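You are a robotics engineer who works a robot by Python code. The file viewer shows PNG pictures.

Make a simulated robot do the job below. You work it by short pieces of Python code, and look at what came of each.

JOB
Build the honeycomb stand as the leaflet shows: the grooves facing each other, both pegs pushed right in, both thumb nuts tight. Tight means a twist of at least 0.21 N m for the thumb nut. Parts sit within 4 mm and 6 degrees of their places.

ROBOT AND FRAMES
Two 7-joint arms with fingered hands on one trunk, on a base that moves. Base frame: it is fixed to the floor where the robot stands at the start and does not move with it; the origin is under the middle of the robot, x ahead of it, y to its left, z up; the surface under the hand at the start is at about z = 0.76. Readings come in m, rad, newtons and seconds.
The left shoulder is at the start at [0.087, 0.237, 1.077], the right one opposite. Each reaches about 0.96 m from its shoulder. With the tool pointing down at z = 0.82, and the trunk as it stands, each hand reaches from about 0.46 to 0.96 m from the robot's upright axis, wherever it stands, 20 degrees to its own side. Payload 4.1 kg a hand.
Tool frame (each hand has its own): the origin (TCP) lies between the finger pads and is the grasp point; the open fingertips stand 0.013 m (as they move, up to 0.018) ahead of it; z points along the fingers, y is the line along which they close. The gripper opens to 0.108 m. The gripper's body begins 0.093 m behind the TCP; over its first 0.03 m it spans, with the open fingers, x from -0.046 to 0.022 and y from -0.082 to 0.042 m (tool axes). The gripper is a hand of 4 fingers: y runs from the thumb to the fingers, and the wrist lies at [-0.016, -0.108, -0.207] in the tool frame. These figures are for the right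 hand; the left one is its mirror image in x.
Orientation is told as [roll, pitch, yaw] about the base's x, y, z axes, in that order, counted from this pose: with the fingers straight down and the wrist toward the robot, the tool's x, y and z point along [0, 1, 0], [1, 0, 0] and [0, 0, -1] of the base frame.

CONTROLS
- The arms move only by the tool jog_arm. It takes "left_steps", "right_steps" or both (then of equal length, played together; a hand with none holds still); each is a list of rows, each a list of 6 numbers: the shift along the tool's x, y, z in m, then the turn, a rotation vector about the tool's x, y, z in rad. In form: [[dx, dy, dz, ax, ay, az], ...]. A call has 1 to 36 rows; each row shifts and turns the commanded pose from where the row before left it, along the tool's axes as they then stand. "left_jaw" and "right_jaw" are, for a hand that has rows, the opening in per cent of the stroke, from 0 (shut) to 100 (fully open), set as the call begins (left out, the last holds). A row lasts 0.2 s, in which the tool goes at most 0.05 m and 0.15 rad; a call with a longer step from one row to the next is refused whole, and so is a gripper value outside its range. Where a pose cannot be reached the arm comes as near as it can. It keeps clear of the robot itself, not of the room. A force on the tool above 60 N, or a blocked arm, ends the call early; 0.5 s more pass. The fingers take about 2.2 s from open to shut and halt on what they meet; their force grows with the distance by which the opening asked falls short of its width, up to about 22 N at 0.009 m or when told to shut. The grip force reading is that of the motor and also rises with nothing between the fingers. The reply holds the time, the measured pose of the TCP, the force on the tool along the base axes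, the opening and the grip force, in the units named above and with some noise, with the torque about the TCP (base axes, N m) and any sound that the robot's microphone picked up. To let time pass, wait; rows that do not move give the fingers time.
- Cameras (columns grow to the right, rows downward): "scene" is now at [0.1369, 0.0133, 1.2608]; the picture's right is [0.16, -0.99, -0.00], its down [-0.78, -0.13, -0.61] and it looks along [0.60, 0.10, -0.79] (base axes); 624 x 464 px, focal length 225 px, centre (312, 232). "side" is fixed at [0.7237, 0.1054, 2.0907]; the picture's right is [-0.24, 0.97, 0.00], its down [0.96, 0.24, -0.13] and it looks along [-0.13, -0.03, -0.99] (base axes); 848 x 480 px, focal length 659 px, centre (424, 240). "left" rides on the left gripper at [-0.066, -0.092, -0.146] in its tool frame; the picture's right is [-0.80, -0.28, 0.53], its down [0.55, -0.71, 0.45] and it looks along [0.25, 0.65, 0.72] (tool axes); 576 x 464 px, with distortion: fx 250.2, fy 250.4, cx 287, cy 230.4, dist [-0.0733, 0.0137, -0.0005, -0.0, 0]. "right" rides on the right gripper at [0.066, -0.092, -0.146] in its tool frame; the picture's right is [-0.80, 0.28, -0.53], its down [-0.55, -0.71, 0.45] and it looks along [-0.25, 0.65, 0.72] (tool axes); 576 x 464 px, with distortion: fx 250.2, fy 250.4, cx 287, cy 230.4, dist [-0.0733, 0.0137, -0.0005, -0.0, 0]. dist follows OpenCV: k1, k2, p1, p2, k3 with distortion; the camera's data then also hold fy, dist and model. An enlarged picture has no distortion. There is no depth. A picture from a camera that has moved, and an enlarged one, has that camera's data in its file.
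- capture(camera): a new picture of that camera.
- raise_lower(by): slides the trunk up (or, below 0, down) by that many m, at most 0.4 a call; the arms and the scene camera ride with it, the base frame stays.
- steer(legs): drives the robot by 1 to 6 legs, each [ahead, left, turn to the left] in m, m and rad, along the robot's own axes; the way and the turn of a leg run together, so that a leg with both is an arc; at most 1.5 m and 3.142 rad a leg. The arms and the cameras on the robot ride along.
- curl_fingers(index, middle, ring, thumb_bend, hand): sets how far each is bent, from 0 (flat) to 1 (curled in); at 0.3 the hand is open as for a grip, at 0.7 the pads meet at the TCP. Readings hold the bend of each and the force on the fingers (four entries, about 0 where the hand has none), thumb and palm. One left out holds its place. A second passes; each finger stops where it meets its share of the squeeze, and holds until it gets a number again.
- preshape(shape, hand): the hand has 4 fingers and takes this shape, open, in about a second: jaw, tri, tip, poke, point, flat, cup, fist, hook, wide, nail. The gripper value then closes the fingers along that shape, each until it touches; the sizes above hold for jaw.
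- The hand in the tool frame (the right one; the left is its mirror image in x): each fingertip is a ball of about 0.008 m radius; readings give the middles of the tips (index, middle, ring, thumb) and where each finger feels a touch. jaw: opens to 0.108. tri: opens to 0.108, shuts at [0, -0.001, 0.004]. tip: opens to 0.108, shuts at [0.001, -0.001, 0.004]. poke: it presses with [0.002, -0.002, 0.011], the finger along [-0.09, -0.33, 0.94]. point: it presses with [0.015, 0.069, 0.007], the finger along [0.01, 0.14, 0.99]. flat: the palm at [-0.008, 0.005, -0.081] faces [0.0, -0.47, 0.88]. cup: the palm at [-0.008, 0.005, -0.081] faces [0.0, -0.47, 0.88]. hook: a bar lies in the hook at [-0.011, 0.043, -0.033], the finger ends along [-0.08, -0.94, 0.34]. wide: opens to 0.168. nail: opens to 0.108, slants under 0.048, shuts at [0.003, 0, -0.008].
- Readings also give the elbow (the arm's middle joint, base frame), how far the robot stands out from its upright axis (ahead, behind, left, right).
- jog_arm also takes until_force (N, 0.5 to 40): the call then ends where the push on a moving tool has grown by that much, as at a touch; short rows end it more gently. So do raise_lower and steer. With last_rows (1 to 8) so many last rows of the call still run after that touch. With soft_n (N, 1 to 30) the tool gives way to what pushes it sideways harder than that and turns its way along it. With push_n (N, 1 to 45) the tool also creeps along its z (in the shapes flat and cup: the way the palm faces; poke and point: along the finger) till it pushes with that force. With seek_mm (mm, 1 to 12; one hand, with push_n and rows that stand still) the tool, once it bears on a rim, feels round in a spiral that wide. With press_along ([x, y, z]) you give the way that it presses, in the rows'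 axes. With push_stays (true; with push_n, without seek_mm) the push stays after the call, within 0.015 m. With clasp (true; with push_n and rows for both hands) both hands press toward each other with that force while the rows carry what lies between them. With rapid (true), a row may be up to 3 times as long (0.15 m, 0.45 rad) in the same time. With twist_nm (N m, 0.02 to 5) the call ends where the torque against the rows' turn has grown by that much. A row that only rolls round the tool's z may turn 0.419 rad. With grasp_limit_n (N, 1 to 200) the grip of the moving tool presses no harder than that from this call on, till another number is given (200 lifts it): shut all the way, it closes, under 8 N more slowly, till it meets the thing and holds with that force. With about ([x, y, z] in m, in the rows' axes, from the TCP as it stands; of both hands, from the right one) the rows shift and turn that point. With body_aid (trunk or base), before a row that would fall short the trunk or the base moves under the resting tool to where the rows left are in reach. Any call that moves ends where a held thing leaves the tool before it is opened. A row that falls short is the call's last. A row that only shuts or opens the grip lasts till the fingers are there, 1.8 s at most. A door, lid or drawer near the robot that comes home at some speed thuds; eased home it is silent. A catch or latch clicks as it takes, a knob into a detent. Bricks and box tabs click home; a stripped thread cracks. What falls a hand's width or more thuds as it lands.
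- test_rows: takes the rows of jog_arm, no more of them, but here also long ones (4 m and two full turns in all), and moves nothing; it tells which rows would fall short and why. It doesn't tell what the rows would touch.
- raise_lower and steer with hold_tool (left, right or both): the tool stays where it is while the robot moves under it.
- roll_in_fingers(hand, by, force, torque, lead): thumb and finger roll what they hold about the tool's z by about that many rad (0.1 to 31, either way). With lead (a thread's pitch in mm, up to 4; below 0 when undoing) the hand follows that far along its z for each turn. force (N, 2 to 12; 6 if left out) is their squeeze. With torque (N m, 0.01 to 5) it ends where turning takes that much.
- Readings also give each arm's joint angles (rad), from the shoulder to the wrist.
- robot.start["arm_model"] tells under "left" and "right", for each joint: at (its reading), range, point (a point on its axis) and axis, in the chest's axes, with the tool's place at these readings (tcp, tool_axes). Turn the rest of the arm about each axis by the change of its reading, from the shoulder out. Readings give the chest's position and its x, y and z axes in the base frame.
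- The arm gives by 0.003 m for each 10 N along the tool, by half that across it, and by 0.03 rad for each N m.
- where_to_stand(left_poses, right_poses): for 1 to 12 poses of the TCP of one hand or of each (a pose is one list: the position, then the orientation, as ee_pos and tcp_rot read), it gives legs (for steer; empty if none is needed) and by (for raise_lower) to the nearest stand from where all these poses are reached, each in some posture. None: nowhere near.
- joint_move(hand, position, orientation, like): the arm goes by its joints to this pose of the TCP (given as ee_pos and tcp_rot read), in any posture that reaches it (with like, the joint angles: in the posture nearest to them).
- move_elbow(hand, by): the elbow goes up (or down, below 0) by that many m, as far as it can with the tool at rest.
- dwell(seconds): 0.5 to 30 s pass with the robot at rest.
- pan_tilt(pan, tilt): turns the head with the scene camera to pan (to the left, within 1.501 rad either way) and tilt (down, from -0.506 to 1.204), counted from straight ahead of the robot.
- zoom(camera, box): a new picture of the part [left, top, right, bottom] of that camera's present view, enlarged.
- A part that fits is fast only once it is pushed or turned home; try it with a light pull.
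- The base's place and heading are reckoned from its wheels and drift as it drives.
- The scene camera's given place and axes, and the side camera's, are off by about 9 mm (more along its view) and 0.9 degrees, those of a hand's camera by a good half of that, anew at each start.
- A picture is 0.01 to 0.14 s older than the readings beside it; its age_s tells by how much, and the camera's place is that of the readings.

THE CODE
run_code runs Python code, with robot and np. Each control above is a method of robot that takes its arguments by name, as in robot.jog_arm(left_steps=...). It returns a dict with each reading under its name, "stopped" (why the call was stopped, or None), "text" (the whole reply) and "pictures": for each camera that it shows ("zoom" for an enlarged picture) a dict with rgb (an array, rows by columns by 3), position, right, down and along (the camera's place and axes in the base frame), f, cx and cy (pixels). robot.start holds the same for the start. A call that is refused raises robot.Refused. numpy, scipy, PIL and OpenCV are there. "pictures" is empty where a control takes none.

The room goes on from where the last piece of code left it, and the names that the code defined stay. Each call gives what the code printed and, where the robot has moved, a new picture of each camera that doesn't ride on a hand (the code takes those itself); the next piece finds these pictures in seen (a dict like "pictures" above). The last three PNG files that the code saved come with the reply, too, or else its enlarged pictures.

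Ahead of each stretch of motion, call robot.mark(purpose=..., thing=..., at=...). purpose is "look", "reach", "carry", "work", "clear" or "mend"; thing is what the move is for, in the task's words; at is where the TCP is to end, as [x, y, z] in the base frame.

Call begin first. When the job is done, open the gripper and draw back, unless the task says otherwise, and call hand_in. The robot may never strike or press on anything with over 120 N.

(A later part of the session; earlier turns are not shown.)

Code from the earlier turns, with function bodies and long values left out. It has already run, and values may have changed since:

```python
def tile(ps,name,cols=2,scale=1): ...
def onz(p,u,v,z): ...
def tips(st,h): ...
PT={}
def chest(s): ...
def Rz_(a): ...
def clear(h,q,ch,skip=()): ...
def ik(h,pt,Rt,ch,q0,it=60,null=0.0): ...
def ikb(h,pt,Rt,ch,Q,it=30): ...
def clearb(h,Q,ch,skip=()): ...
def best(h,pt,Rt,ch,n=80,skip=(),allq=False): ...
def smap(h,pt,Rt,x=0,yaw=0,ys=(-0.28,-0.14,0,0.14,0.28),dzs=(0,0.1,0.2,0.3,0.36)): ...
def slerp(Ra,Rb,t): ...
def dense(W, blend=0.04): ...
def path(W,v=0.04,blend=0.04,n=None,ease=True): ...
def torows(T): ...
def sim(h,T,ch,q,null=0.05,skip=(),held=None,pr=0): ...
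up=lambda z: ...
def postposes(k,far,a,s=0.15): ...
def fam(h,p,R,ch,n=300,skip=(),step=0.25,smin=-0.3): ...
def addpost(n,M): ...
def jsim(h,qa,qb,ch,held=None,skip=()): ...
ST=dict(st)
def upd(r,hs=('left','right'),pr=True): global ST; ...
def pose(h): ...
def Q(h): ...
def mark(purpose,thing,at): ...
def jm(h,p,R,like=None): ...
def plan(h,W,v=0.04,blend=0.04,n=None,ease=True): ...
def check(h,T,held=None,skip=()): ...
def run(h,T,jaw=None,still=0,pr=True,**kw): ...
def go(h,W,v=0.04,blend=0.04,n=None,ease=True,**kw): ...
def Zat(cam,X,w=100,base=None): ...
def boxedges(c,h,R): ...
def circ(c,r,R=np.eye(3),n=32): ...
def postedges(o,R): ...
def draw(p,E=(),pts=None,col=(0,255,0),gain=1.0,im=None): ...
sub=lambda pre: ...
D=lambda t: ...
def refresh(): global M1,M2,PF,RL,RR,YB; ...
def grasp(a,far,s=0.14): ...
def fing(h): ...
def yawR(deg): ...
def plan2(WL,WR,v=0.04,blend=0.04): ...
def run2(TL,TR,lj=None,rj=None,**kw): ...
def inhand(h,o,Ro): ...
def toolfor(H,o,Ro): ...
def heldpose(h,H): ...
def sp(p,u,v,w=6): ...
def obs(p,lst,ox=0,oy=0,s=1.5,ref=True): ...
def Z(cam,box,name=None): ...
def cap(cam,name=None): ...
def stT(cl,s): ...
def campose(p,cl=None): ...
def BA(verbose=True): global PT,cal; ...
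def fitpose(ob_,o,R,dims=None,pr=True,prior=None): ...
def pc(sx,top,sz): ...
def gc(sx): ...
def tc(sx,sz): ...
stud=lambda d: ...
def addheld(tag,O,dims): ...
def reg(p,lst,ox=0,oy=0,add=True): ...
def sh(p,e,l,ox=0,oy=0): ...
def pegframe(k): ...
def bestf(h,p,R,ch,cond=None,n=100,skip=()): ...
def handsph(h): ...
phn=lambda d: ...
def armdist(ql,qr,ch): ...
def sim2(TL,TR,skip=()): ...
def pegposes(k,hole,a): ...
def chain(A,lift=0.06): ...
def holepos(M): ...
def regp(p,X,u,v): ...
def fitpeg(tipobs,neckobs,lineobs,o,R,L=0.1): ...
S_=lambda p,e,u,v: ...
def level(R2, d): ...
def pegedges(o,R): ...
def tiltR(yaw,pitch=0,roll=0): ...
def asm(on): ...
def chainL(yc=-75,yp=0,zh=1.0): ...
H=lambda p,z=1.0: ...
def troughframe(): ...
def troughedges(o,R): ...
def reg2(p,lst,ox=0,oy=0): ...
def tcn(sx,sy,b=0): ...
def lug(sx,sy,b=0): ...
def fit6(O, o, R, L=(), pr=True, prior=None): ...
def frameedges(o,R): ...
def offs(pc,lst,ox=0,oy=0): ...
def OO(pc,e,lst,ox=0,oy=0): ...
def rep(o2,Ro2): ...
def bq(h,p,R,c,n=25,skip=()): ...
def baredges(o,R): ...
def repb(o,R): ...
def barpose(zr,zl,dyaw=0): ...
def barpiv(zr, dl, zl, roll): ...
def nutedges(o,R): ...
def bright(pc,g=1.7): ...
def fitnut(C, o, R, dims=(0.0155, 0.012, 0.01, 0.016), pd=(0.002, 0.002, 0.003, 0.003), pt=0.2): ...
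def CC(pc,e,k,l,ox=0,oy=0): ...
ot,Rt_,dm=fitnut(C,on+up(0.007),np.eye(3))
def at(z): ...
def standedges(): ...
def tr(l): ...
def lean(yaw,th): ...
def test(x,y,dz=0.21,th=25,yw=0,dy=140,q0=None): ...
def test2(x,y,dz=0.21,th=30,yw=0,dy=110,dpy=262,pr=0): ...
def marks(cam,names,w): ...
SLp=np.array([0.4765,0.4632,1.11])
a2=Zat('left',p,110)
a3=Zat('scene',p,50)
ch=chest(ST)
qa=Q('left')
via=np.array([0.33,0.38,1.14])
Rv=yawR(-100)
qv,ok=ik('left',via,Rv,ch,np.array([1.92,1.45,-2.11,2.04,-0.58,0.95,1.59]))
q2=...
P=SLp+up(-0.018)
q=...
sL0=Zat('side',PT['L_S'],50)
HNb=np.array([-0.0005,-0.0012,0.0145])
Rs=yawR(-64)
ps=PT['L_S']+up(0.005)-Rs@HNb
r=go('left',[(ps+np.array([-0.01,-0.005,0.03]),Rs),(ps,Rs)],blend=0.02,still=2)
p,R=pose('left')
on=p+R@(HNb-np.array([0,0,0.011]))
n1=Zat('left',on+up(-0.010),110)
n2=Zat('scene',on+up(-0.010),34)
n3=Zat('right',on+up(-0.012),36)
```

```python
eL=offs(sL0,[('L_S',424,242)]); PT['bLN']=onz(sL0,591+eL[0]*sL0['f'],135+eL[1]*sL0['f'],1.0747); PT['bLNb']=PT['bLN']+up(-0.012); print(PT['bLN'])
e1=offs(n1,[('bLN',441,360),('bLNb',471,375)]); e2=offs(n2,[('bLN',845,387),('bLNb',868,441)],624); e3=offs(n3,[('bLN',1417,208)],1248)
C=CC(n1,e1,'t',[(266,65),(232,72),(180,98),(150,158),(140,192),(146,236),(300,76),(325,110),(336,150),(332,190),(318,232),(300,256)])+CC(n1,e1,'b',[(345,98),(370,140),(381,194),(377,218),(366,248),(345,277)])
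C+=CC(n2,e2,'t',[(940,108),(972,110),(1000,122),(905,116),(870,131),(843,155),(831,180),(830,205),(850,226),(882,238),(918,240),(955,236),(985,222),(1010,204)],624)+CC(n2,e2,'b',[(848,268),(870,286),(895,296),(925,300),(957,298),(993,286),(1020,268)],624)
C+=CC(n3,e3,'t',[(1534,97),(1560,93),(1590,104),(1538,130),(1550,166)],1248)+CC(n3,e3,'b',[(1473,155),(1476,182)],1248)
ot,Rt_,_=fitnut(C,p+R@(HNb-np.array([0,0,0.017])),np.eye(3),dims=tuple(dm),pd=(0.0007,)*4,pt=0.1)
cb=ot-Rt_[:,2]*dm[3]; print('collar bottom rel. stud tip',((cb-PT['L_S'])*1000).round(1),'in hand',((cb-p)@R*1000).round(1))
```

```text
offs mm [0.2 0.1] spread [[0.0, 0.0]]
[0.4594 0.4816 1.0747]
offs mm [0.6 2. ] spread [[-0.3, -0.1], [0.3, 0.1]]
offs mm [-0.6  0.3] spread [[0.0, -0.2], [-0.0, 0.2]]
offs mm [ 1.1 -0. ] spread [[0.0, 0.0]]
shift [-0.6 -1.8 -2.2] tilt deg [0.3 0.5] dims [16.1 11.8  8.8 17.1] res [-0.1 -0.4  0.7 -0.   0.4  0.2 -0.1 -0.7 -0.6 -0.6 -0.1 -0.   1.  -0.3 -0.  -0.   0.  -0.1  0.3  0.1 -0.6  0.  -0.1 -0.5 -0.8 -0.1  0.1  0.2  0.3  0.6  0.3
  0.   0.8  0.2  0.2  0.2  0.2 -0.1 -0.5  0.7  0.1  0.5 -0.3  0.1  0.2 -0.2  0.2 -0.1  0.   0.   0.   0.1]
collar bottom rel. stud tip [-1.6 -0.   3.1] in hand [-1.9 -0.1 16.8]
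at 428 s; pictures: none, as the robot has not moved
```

```python
p,R=pose('left'); d=np.array([0.0013,0.0,0])
T=[(p,R),(p+d+up(-0.001),R)]+[(p+d+up(-0.001-0.0025*i),R) for i in range(1,7)]
r=run('left',T,until_force=2)
p2,R2=pose('left'); print('moved',((p2-p)*1000).round(1))
print(r['left_finger forces'],r.get('left_touch'))
m2=Zat('scene',PT['L_S']+up(0.002),34); m3=Zat('right',PT['L_S']+up(0.0),36); m1=Zat('left',PT['L_S']+up(0.0),110)
tile([bright(m1,1.4),bright(m2),bright(m3,1.3)],'t.png',cols=3)
```

```text
t 430.1 stopped: stopped in row 7 (left hand): the force on the tool changed by as much as was asked; the commanded pose now lies on the row's line, as far along as the tool got
  left [0.4781, 0.4622, 1.0965] [-0.005, -0.006, -1.121] F [-0.2, -0.9, -0.6] T [0.0, -0.04, 0.0] w 0.0227 11.8 q [ 1.8   1.49 -2.14  1.79 -0.59  0.63  2.  ] elb [0.1681, 0.724, 1.424]
  | left joints allow a turn about the tool's z of: [5.585, -0.524] | stopped in row 7 (left hand): the force on the tool changed by as much as was asked; the commanded pose now lies on the row's line, as far along as the tool got
moved [  1.4  -1.8 -10.2]
[7.0, 5.4, 0.1, 0.0, 11.2, 0.0] [[-0.008, 0.0142, 0.0038], [0.0062, 0.0136, 0.0047], None, [-0.002, -0.0161, 0.0039]]
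at 430 s; pictures: scene, side, t.png
```

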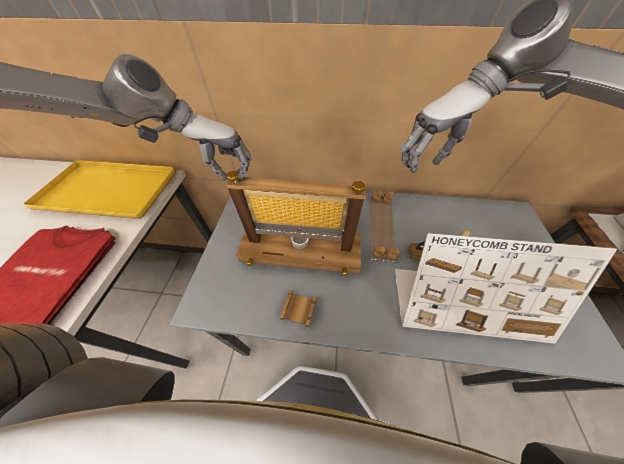

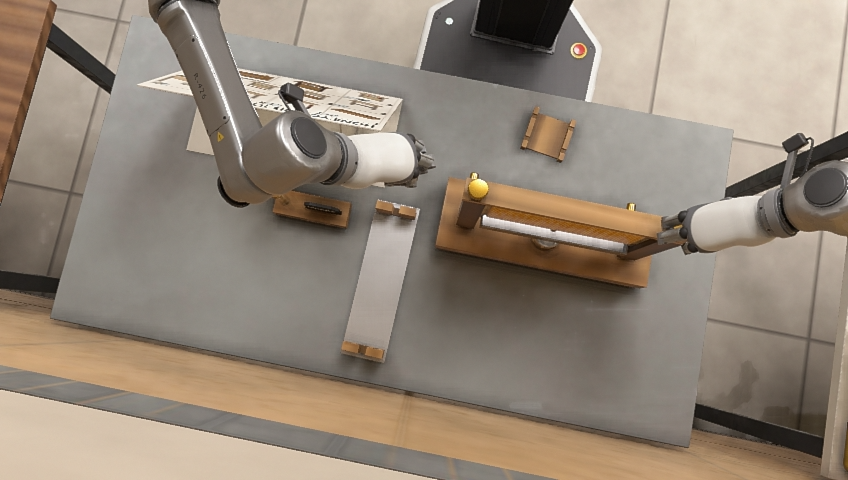

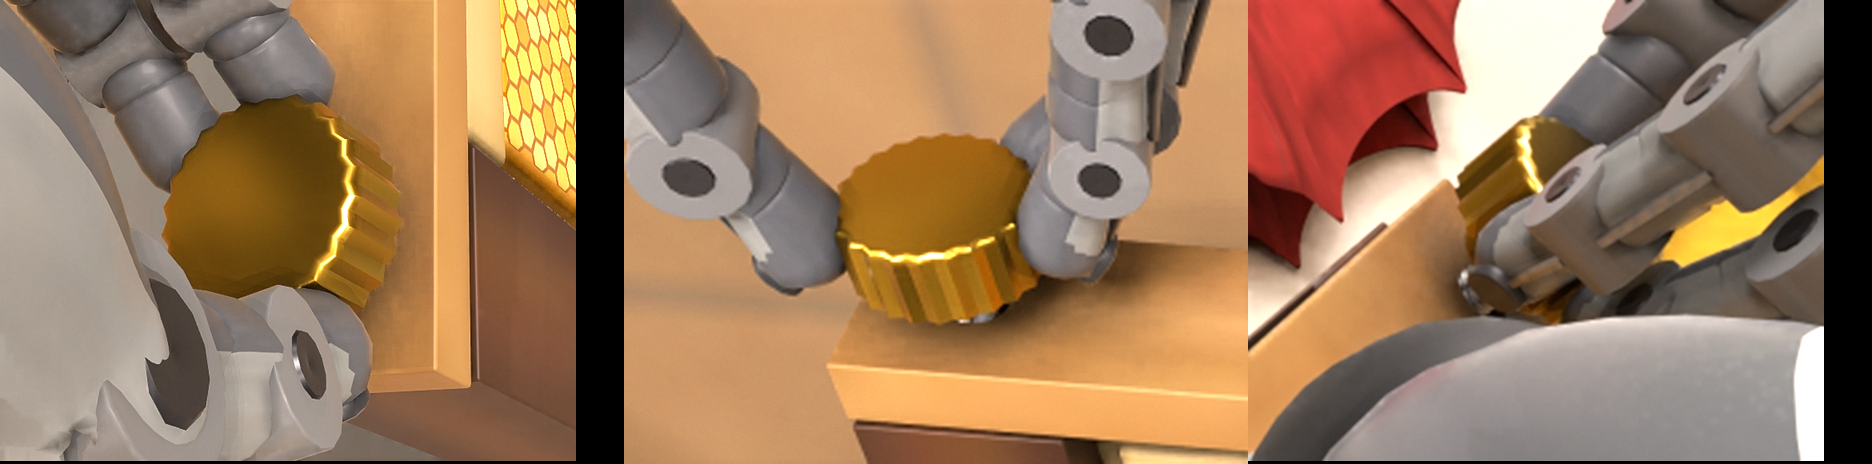

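```python
AB=[-0.0007,-0.0011,0.0035]
mark('work','thumb nut',pose('left')[0]+up(-0.005))
def stroke(h,ang,step,tw,dz0=0.0):
    n=int(round(ang/step)); a=ang/n; lead=0.00125*a/(2*np.pi)
    prof=np.ones(n+2); prof[0]=prof[-1]=0.3; prof[1]=prof[-2]=0.7; prof*=n/prof.sum()
    rows=[[0,0,lead*k+(dz0 if i==0 else 0),0,0,a*k] for i,k in enumerate(prof)]
    r=robot.jog_arm(**{h+'_steps':rows},about=AB,twist_nm=tw); upd(r,(h,)); return r
p0,R0_=pose('left')
try:
    r=stroke('left',4.3,0.2,0.2,0.0004)
except robot.Refused as e:
    print('refused',e)
print(ST['left_finger forces'],ST.get('left_touch'))
m2=Zat('scene',PT['L_S']+up(0.002),34); m3=Zat('right',PT['L_S']+up(0.0),36); m1=Zat('left',PT['L_S']+up(0.0),110)
tile([bright(m1,1.4),bright(m2),bright(m3,1.3)],'t.png',cols=3)
```

```text
t 435.2 stopped: None
  left [0.4762, 0.4634, 1.0953] [0.001, -0.002, 0.864] F [-1.2, -1.8, -0.8] T [-0.01, -0.01, 0.01] w 0.0214 12.0 q [ 1.92  1.21 -1.93  1.99 -1.87  1.41 -1.1 ] elb [0.2472, 0.6475, 1.4622]
  | left joints allow a turn about the tool's z of: [1.396, -4.887]
[6.7, 4.2, 0.1, 0.1, 12.2, 0.0] [[-0.0086, 0.0126, 0.0033], [0.0073, 0.0124, 0.0043], None, [-0.0002, -0.016, 0.0023]]
at 435 s; pictures: scene, side, t.png
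```

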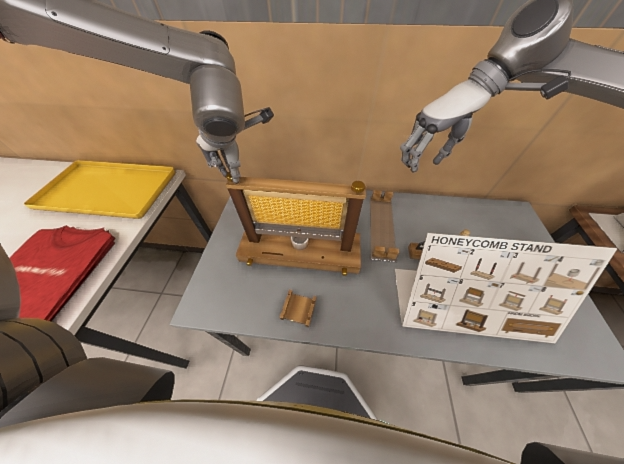

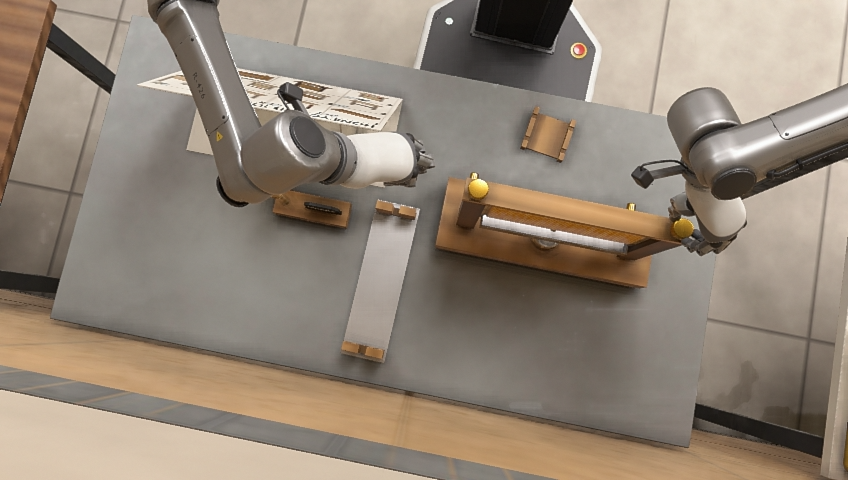

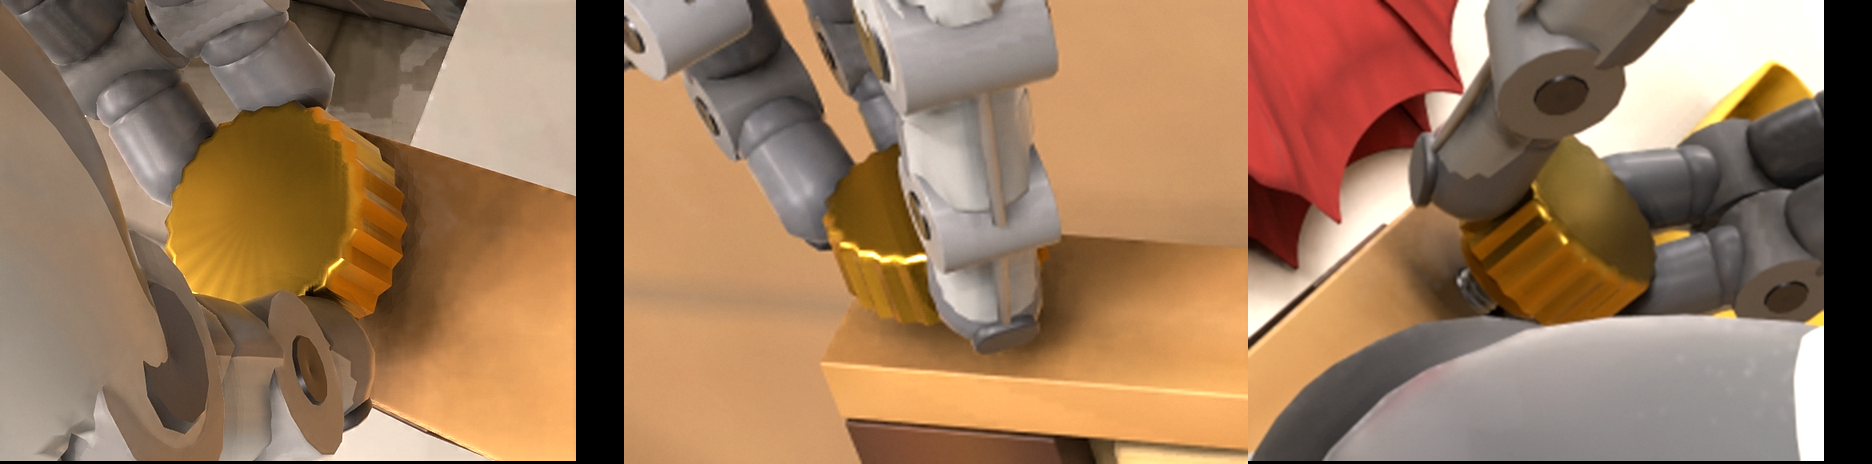

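```python
def back(h,ang,jaw=38,step=0.3):
    n=int(np.ceil(ang/step)); a=ang/n
    prof=np.ones(n+2); prof[0]=prof[-1]=0.3; prof[1]=prof[-2]=0.7; prof*=n/prof.sum()
    rows=[[0]*6]*3+[[0,0,0,0,0,-a*k] for k in prof]
    r=robot.jog_arm(**{h+'_steps':rows,h+'_jaw':jaw},about=AB); upd(r,(h,),pr=False); return r
for i in range(3):
    r=back('left',4.3)
    if r['stopped'] or max(r['left_finger forces'])>1: print('stop back',r['stopped'],r['left_finger forces']); break
    r=run('left',None,jaw=0,still=1,pr=False); print('grip',r['left_ee_pos'],r['left_finger forces'],r['left_force'])
    if r['left_gripper_width']<0.015: break
    r=stroke('left',4.3,0.24,0.16)
    print(r['left_finger forces'])
    if r['stopped'] or np.linalg.norm(r['left_force'])>4.5: break
m2=Zat('scene',PT['L_S']+up(0.002),34); m3=Zat('right',PT['L_S']+up(0.0),36); m1=Zat('left',PT['L_S']+up(0.0),110)
tile([bright(m1,1.4),bright(m2),bright(m3,1.3)],'t.png',cols=3)
```

```text
grip [0.4769, 0.4616, 1.0942] [4.0, 2.7, 0.0, 0.0, 6.9, 0.0] [-0.1, -1.2, 0.6]
t 446.2 stopped: None
  left [0.4764, 0.4623, 1.0942] [0.001, 0.0, 0.864] F [-0.1, -2.3, 0.3] T [-0.01, 0.04, 0.02] w 0.0226 11.8 q [ 1.91  1.21 -1.92  1.99 -1.87  1.41 -1.1 ] elb [0.2511, 0.649, 1.4594]
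  | left joints allow a turn about the tool's z of: [1.396, -4.887]
[6.2, 4.9, 0.0, 0.0, 11.9, 0.0]
grip [0.4779, 0.4619, 1.0957] [5.8, 3.9, 0.0, 0.0, 10.8, 0.1] [-0.5, 1.1, 0.2]
t 458.0 stopped: None
  left [0.4776, 0.4623, 1.0958] [-0.002, 0.002, 0.861] F [-1.4, -2.6, -0.2] T [-0.01, 0.04, 0.03] w 0.0225 11.8 q [ 1.9   1.21 -1.91  1.99 -1.88  1.41 -1.1 ] elb [0.2486, 0.6478, 1.4582]
  | left joints allow a turn about the tool's z of: [1.396, -4.887]
[5.8, 5.0, 0.0, 0.0, 11.1, 0.1]
grip [0.4808, 0.4624, 1.0962] [1.5, 1.3, 0.0, 0.0, 1.2, 0.0] [1.0, -1.2, 0.8]
t 469.1 stopped: None
  left [0.478, 0.4639, 1.0948] [0.002, 0.002, 0.863] F [-0.3, 0.7, 0.0] T [0.02, 0.03, 0.02] w 0.0218 12.1 q [ 1.92  1.2  -1.93  1.99 -1.87  1.4  -1.11] elb [0.2486, 0.6477, 1.4643]
  | left joints allow a turn about the tool's z of: [1.396, -4.887]
[8.2, 5.0, 0.0, 0.1, 11.0, 0.1]
at 469 s; pictures: scene, side, t.png
```

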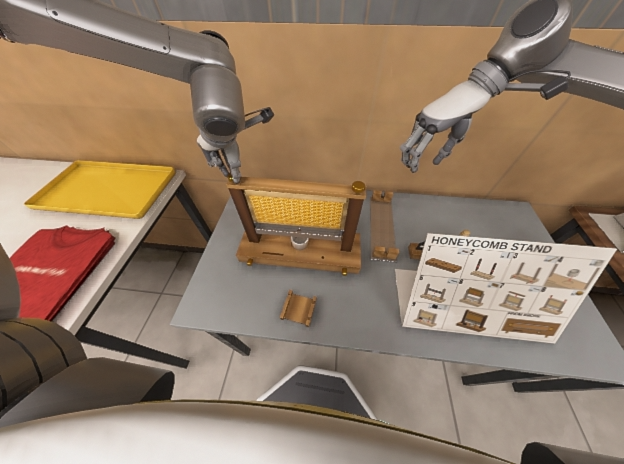

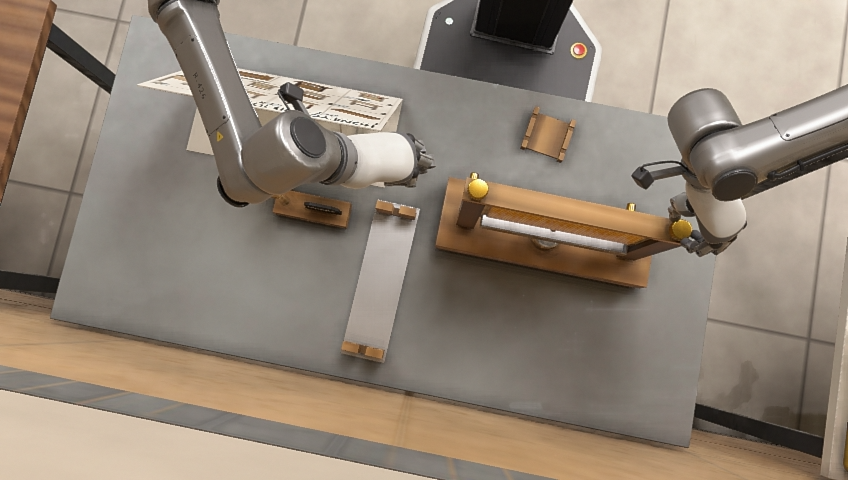

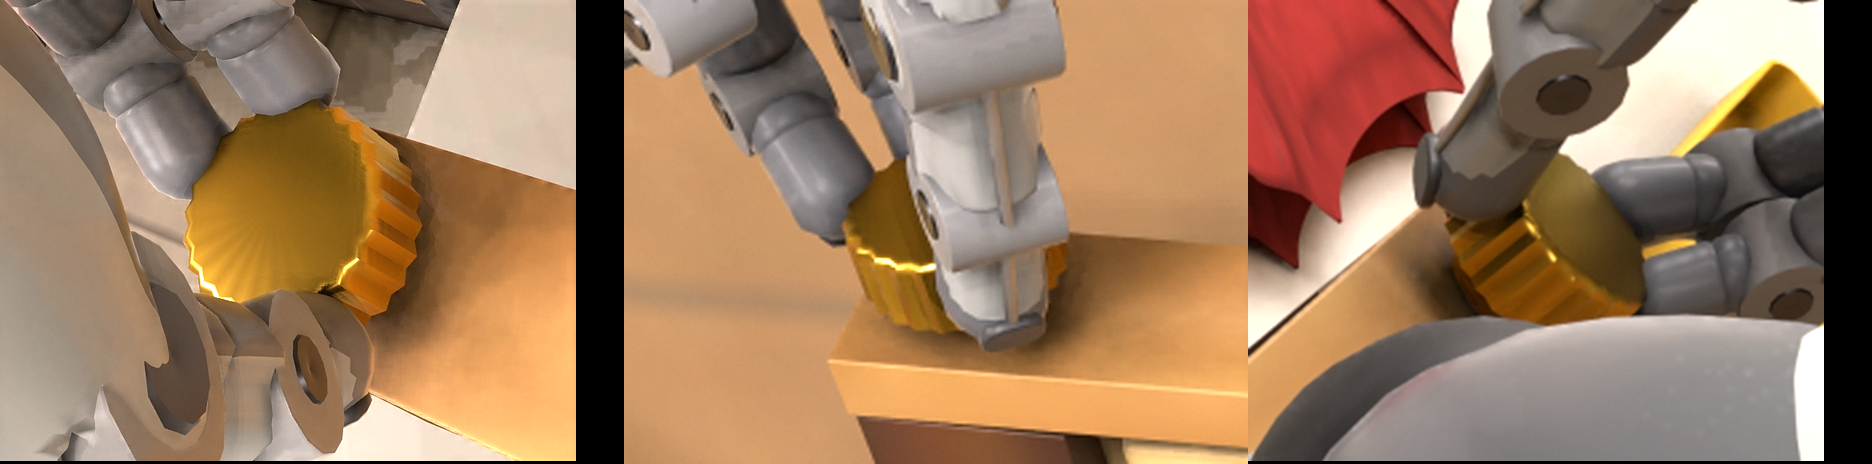

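```python
def back2(h,ang,target,jaw=38,step=0.3):
    p,R=pose(h); c0=p+R@np.array(AB); n=int(np.ceil(ang/step)); prof=np.ones(n+2); prof[0]=prof[-1]=0.3; prof[1]=prof[-2]=0.7; prof/=prof.sum()
    rows=[[0]*6]*3; Rc=R.copy()
    for k in prof:
        d=Rc.T@(np.array(target)-c0)*k; rows.append([*map(float,d),0,0,float(-ang*k)]); Rc=Rc@Rz_(-ang*k)
    try: r=robot.jog_arm(**{h+'_steps':rows,h+'_jaw':jaw},about=AB)
    except robot.Refused as e:
        print('refused',e); dz=float((R.T@(np.array(target)-c0))[2]); dxy=R.T@(np.array(target)-c0)
        rows=[[0]*6]*2+[[float(dxy[0]),float(dxy[1]),dz,0,0,0]]+[[0,0,0,0,0,float(-ang*k)] for k in prof]
        r=robot.jog_arm(**{h+'_steps':rows,h+'_jaw':jaw},about=AB)
    upd(r,(h,),pr=False); return r
NC=np.array([0.4768,0.4630,1.0870])
for i in range(3):
    r=back2('left',4.3,NC+up(-0.0007*i))
    if r['stopped'] or max(r['left_finger forces'])>1: print('stop back',r['stopped'],r['left_finger forces']); break
    r=run('left',None,jaw=0,still=1,pr=False); print('grip',r['left_ee_pos'],r['left_finger forces'],r['left_force'])
    if r['left_gripper_width']<0.015: break
    r=stroke('left',4.3,0.22,0.15)
    print(r['left_finger forces'])
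    if r['stopped'] or np.linalg.norm(r['left_force'])>4.5: break
m2=Zat('scene',PT['L_S']+up(0.002),34); m3=Zat('right',PT['L_S']+up(0.0),36); m1=Zat('left',PT['L_S']+up(0.0),110)
tile([bright(m1,1.4),bright(m2),bright(m3,1.3)],'t.png',cols=3)
```

```text
grip [0.4766, 0.462, 1.0904] [6.0, 4.0, 0.0, 0.0, 8.1, 0.1] [1.0, -0.7, 2.0]
t 481.8 stopped: None
  left [0.4768, 0.4648, 1.0903] [-0.001, 0.004, 0.86] F [-1.0, -1.0, -0.3] T [-0.01, 0.01, 0.04] w 0.0232 8.5 q [ 1.92  1.21 -1.93  2.   -1.88  1.4  -1.1 ] elb [0.2446, 0.6496, 1.4622]
  | left joints allow a turn about the tool's z of: [1.396, -4.887]
[4.9, 2.5, 0.0, 0.0, 7.7, 0.0]
grip [0.478, 0.4627, 1.0911] [4.8, 4.6, 0.1, 0.0, 9.7, 0.0] [1.0, 0.0, 0.8]
t 493.6 stopped: None
  left [0.4762, 0.4639, 1.0905] [0.001, 0.0, 0.855] F [-1.2, -2.0, 0.3] T [0.02, -0.01, 0.08] w 0.0238 11.6 q [ 1.89  1.21 -1.9   2.   -1.89  1.41 -1.1 ] elb [0.2469, 0.6481, 1.4554]
  | left joints allow a turn about the tool's z of: [1.222, -4.887]
[4.6, 4.3, 0.0, 0.0, 10.4, 0.0]
grip [0.4788, 0.4627, 1.0889] [4.0, 3.8, 0.0, 0.0, 6.9, 0.0] [0.8, -0.9, -0.1]
t 502.3 stopped: stopped in row 6 (left hand): the torque grew by the amount asked; the commanded pose is now the measured one
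  left [0.4761, 0.462, 1.0899] [0.006, -0.008, -1.784] F [2.3, -2.3, -0.5] T [0.02, -0.01, -0.05] w 0.0237 12.8 q [ 1.62  1.35 -1.92  1.55 -0.52  1.12  1.42] elb [0.2202, 0.707, 1.391]
  | left joints allow a turn about the tool's z of: [4.887, -1.222] | stopped in row 6 (left hand): the torque grew by the amount asked; the commanded pose is now the measured one
[7.6, 5.7, 0.0, 0.1, 9.0, 0.0]
at 502 s; pictures: scene, side, t.png
```

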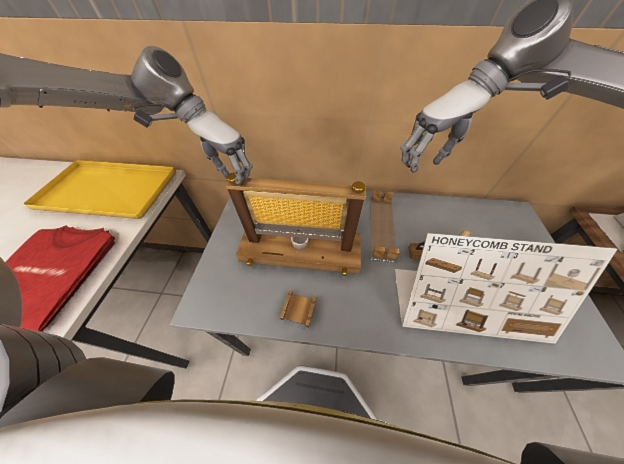

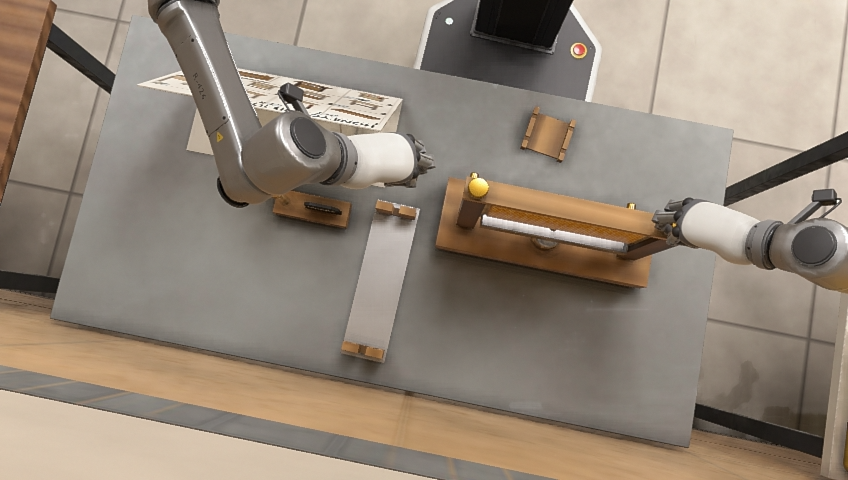

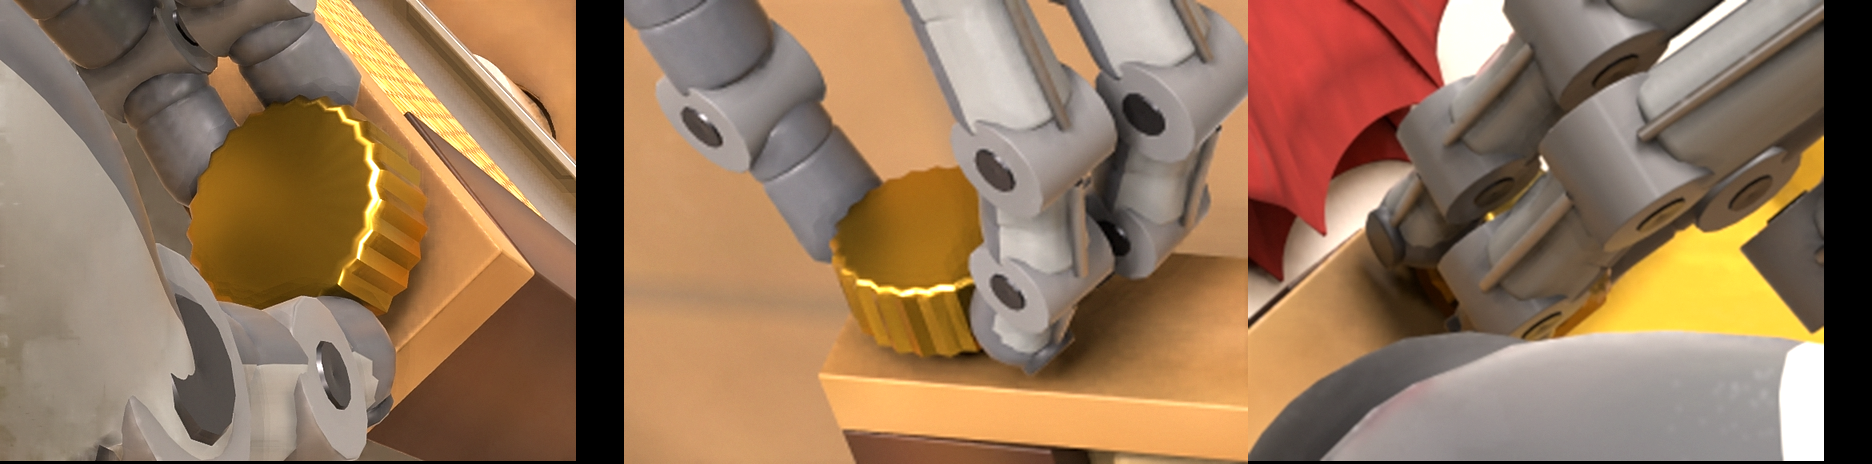

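```python
print(pose('left'), AB, NC)
```

```text
(array([0.4761, 0.462 , 1.0899]), array([[ 0.9774, -0.2116,  0.0042],
       [-0.2115, -0.9773, -0.0091],
       [ 0.006 ,  0.008 , -1.    ]])) [-0.0007, -0.0011, 0.0035] [0.4768 0.463  1.087 ]
at 502 s; pictures: none, as the robot has not moved
```

```python
mark('work','thumb nut',[0.4769,0.4612,1.0899])
p,R=pose('left'); d=R.T@np.array([0.0008,-0.0008,0])
r=robot.jog_arm(left_steps=[[*map(float,d),0,0,0],[0]*6,[0]*6],left_jaw=0,grasp_limit_n=200); upd(r,('left',))
r=robot.jog_arm(left_steps=[[0,0,0,0,0,0.05]]*20,about=AB,twist_nm=0.26); upd(r,('left',))
r=robot.dwell(0.6); upd(r,('left',))
```

```text
t 503.6 stopped: None
  left [0.4774, 0.4624, 1.0883] [0.001, -0.01, -1.781] F [0.7, 2.2, -0.4] T [-0.01, -0.01, -0.13] w 0.0225 21.7 q [ 1.62  1.35 -1.92  1.55 -0.52  1.12  1.42] elb [0.2202, 0.707, 1.391]
  | left joints allow a turn about the tool's z of: [4.887, -1.222]
t 506.5 stopped: stopped in row 9 (left hand): the torque grew by the amount asked; the commanded pose is now the measured one
  left [0.4791, 0.4594, 1.0889] [0.01, -0.013, -2.182] F [4.6, -1.7, -0.2] T [0.01, -0.02, 0.2] w 0.0217 22.1 q [ 1.6   1.24 -1.88  1.41 -0.56  1.38  1.13] elb [0.2522, 0.68, 1.3802]
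  | left joints allow a turn about the tool's z of: [4.538, -1.571] | stopped in row 9 (left hand): the torque grew by the amount asked; the commanded pose is now the measured one
Traceback (most recent call last):
  File "code204", line 6, in <module>
    r=robot.dwell(0.6); upd(r,('left',))
TypeError: Robot.__getattr__.<locals>.call() takes 0 positional arguments but 1 was given
at 507 s; pictures: scene, side
```

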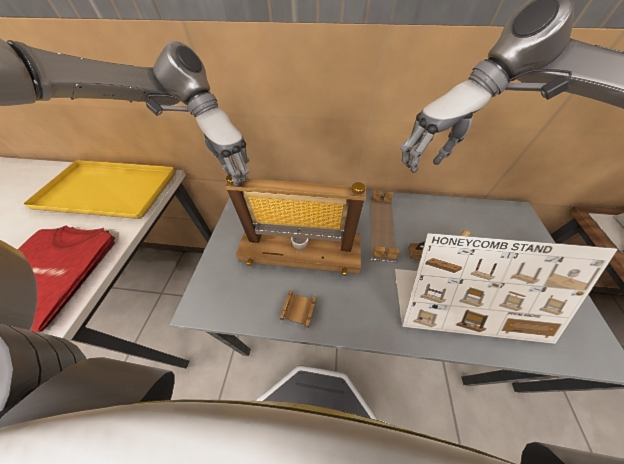

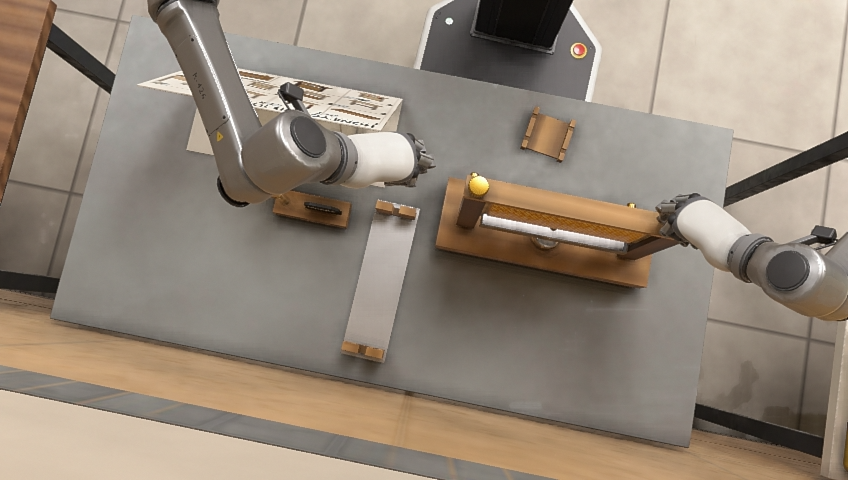

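```python
r=robot.jog_arm(left_steps=[[0,0,0,0,0,0.03]]*12,about=AB,twist_nm=0.10); upd(r,('left',))
r=robot.dwell(seconds=0.6); upd(r,('left',))
```

```text
t 507.7 stopped: stopped in row 4 (left hand): the torque grew by the amount asked; the commanded pose is now the measured one
  left [0.4791, 0.4589, 1.0882] [0.013, -0.015, -2.233] F [2.7, -3.0, -0.2] T [0.04, 0.03, 0.24] w 0.0218 21.9 q [ 1.6   1.22 -1.87  1.4  -0.57  1.42  1.09] elb [0.2567, 0.6748, 1.3767]
  | left joints allow a turn about the tool's z of: [4.538, -1.571] | stopped in row 4 (left hand): the torque grew by the amount asked; the commanded pose is now the measured one
t 508.3 stopped: None
  left [0.4791, 0.4589, 1.0882] [0.013, -0.015, -2.235] F [2.0, -1.2, -0.6] T [0.01, 0.0, 0.19] w 0.0219 21.8 q [ 1.6   1.22 -1.87  1.4  -0.57  1.42  1.09] elb [0.2567, 0.6748, 1.3767]
at 508 s; pictures: scene, side
```

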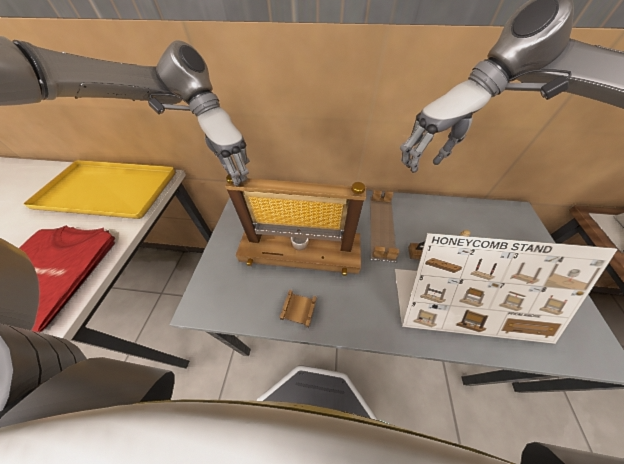

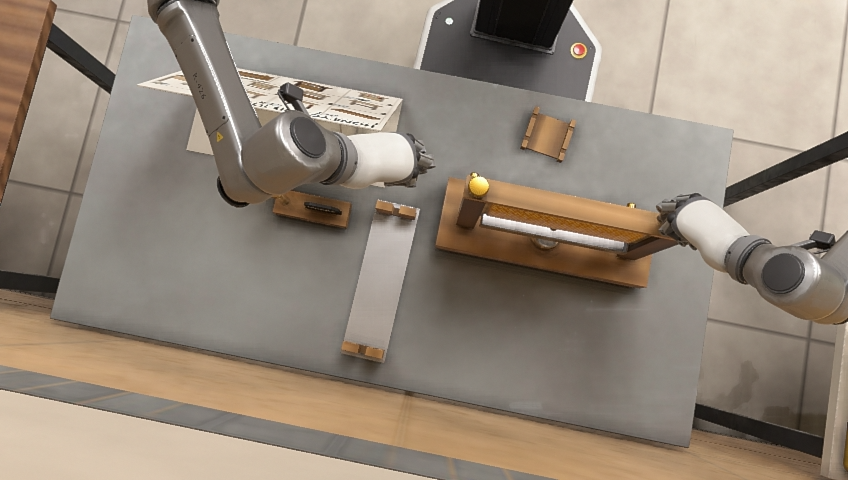

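```python
r=robot.jog_arm(left_steps=[[0,0,0,0,0,0.03]]*14,about=AB,twist_nm=0.14); upd(r,('left',))
r=robot.dwell(seconds=0.6); upd(r,('left',))
```

```text
t 511.9 stopped: stopped in row 14 (left hand): the torque grew by the amount asked; the commanded pose is now the measured one
  left [0.4792, 0.4535, 1.0907] [0.028, -0.012, -2.599] F [3.1, -8.3, -0.1] T [-0.07, 0.02, 0.22] w 0.0183 22.2 q [ 1.61  1.12 -1.85  1.31 -0.66  1.61  0.83] elb [0.2828, 0.649, 1.3755]
  | left joints allow a turn about the tool's z of: [4.014, -1.92] | stopped in row 14 (left hand): the torque grew by the amount asked; the commanded pose is now the measured one
t 512.5 stopped: None
  left [0.4794, 0.4533, 1.0907] [0.026, -0.013, -2.602] F [1.3, -5.9, -0.5] T [-0.03, 0.02, 0.21] w 0.0182 22.3 q [ 1.61  1.12 -1.85  1.31 -0.66  1.61  0.83] elb [0.2828, 0.649, 1.3755]
at 513 s; pictures: scene, side
```

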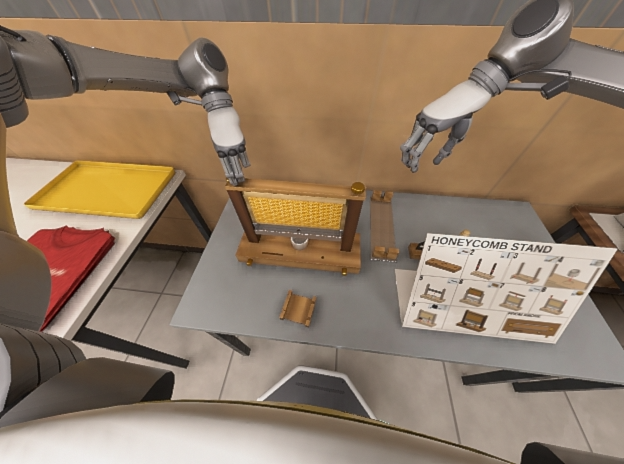

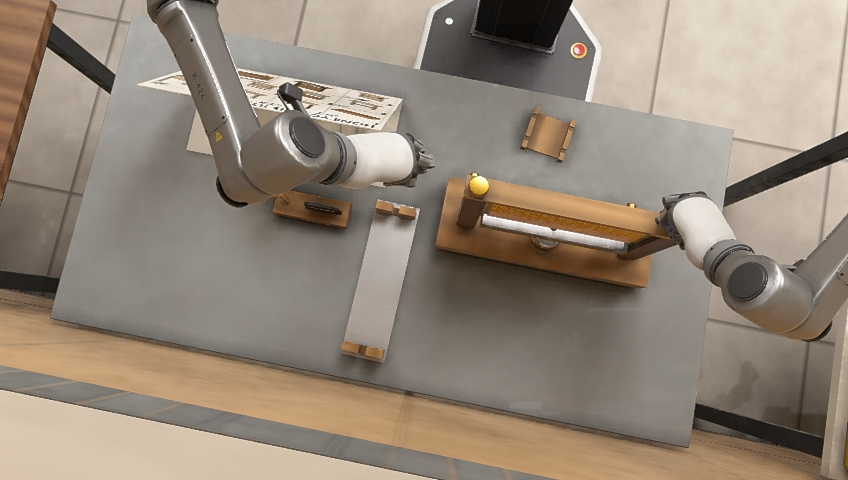

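```python
print(r['text'])
print(tips(ST,'left'))
a=Zat('left',np.array([0.4768,0.463,1.087]),70); b=Zat('scene',np.array([0.4768,0.463,1.087]),40); c=Zat('side',np.array([0.4768,0.463,1.087]),60)
tile([a,b,c],'t.png',3)
```

```text
time: 512.5
left_ee_pos: [0.4794, 0.4533, 1.0907]
left_tcp_rot: [0.026, -0.013, -2.602]
left_force: [1.3, -5.9, -0.5]
left_mean force: [1.96, -6.48, -0.06]
left_ft_torque: [-0.03, 0.02, 0.21]
left_gripper_width: 0.0182
left_grasp_force: 22.3
left_shape: tri
left_bend: [0.59, 0.7, 1.0, 0.62]
left_finger forces: [17.3, 0.7, 0.0, 0.0, 14.3, 0.2]
left_fingertips: [[-0.0092, 0.0205, 0.0053], [0.0086, 0.0103, 0.0029], [0.0277, -0.0044, -0.0714], [-0.0006, -0.0147, 0.002]]
left_touch: [[-0.0099, 0.0171, 0.0053], [0.002, 0.0091, 0.0013], -, [-0.002, -0.0098, 0.0022]]
left_joint angles: [1.609, 1.124, -1.854, 1.312, -0.665, 1.607, 0.834]
left_elbow: [0.2828, 0.649, 1.3755]
right_ee_pos: [0.5012, 0.0069, 1.1591]
right_tcp_rot: [0.004, -0.005, 1.954]
right_force: [0.1, 0.3, -0.5]
right_mean force: [-0.15, 0.3, -0.19]
right_ft_torque: [-0.01, 0.02, -0.01]
right_gripper_width: 0.046
right_grasp_force: 0.1
right_shape: tri
right_bend: [0.53, 0.53, 0.95, 0.52]
right_finger forces: [0.0, 0.1, 0.0, 0.1, 0.1, 0.0]
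right_fingertips: [[0.0101, 0.0301, 0.0042], [-0.009, 0.03, 0.0049], [-0.0273, -0.0074, -0.0597], [-0.003, -0.0306, 0.0029]]
right_joint angles: [1.452, 1.054, -1.325, 1.398, -0.81, 1.391, 1.752]
right_elbow: [0.2952, -0.301, 1.3373]
trunk travel left (down, up): [-0.782, 0.158]
robot x, y, heading: [-0.0869, 0.1705, -0.002]
stands out: [0.735, 0.289, 0.561, 0.548]
chest position: [-0.0859, 0.1703, 1.2761]
chest axes: [[1.0, -0.004, -0.0054], [0.004, 1.0, 0.0008], [0.0054, -0.0008, 1.0]]
head pan, tilt: [0.161, 0.913]
[[0.4571 0.4505 1.0854]
 [0.475  0.4406 1.0882]
 [0.4973 0.4339 1.1627]
 [0.4917 0.4613 1.0885]]
at 513 s; pictures: none, as the robot has not moved
```

View /tmp/t.png

```text
The path /tmp/t.png does not exist. Please provide a valid path.
```

```python
tile([a,b,c],'t.png',2)
```

```text
at 513 s; pictures: t.png
```

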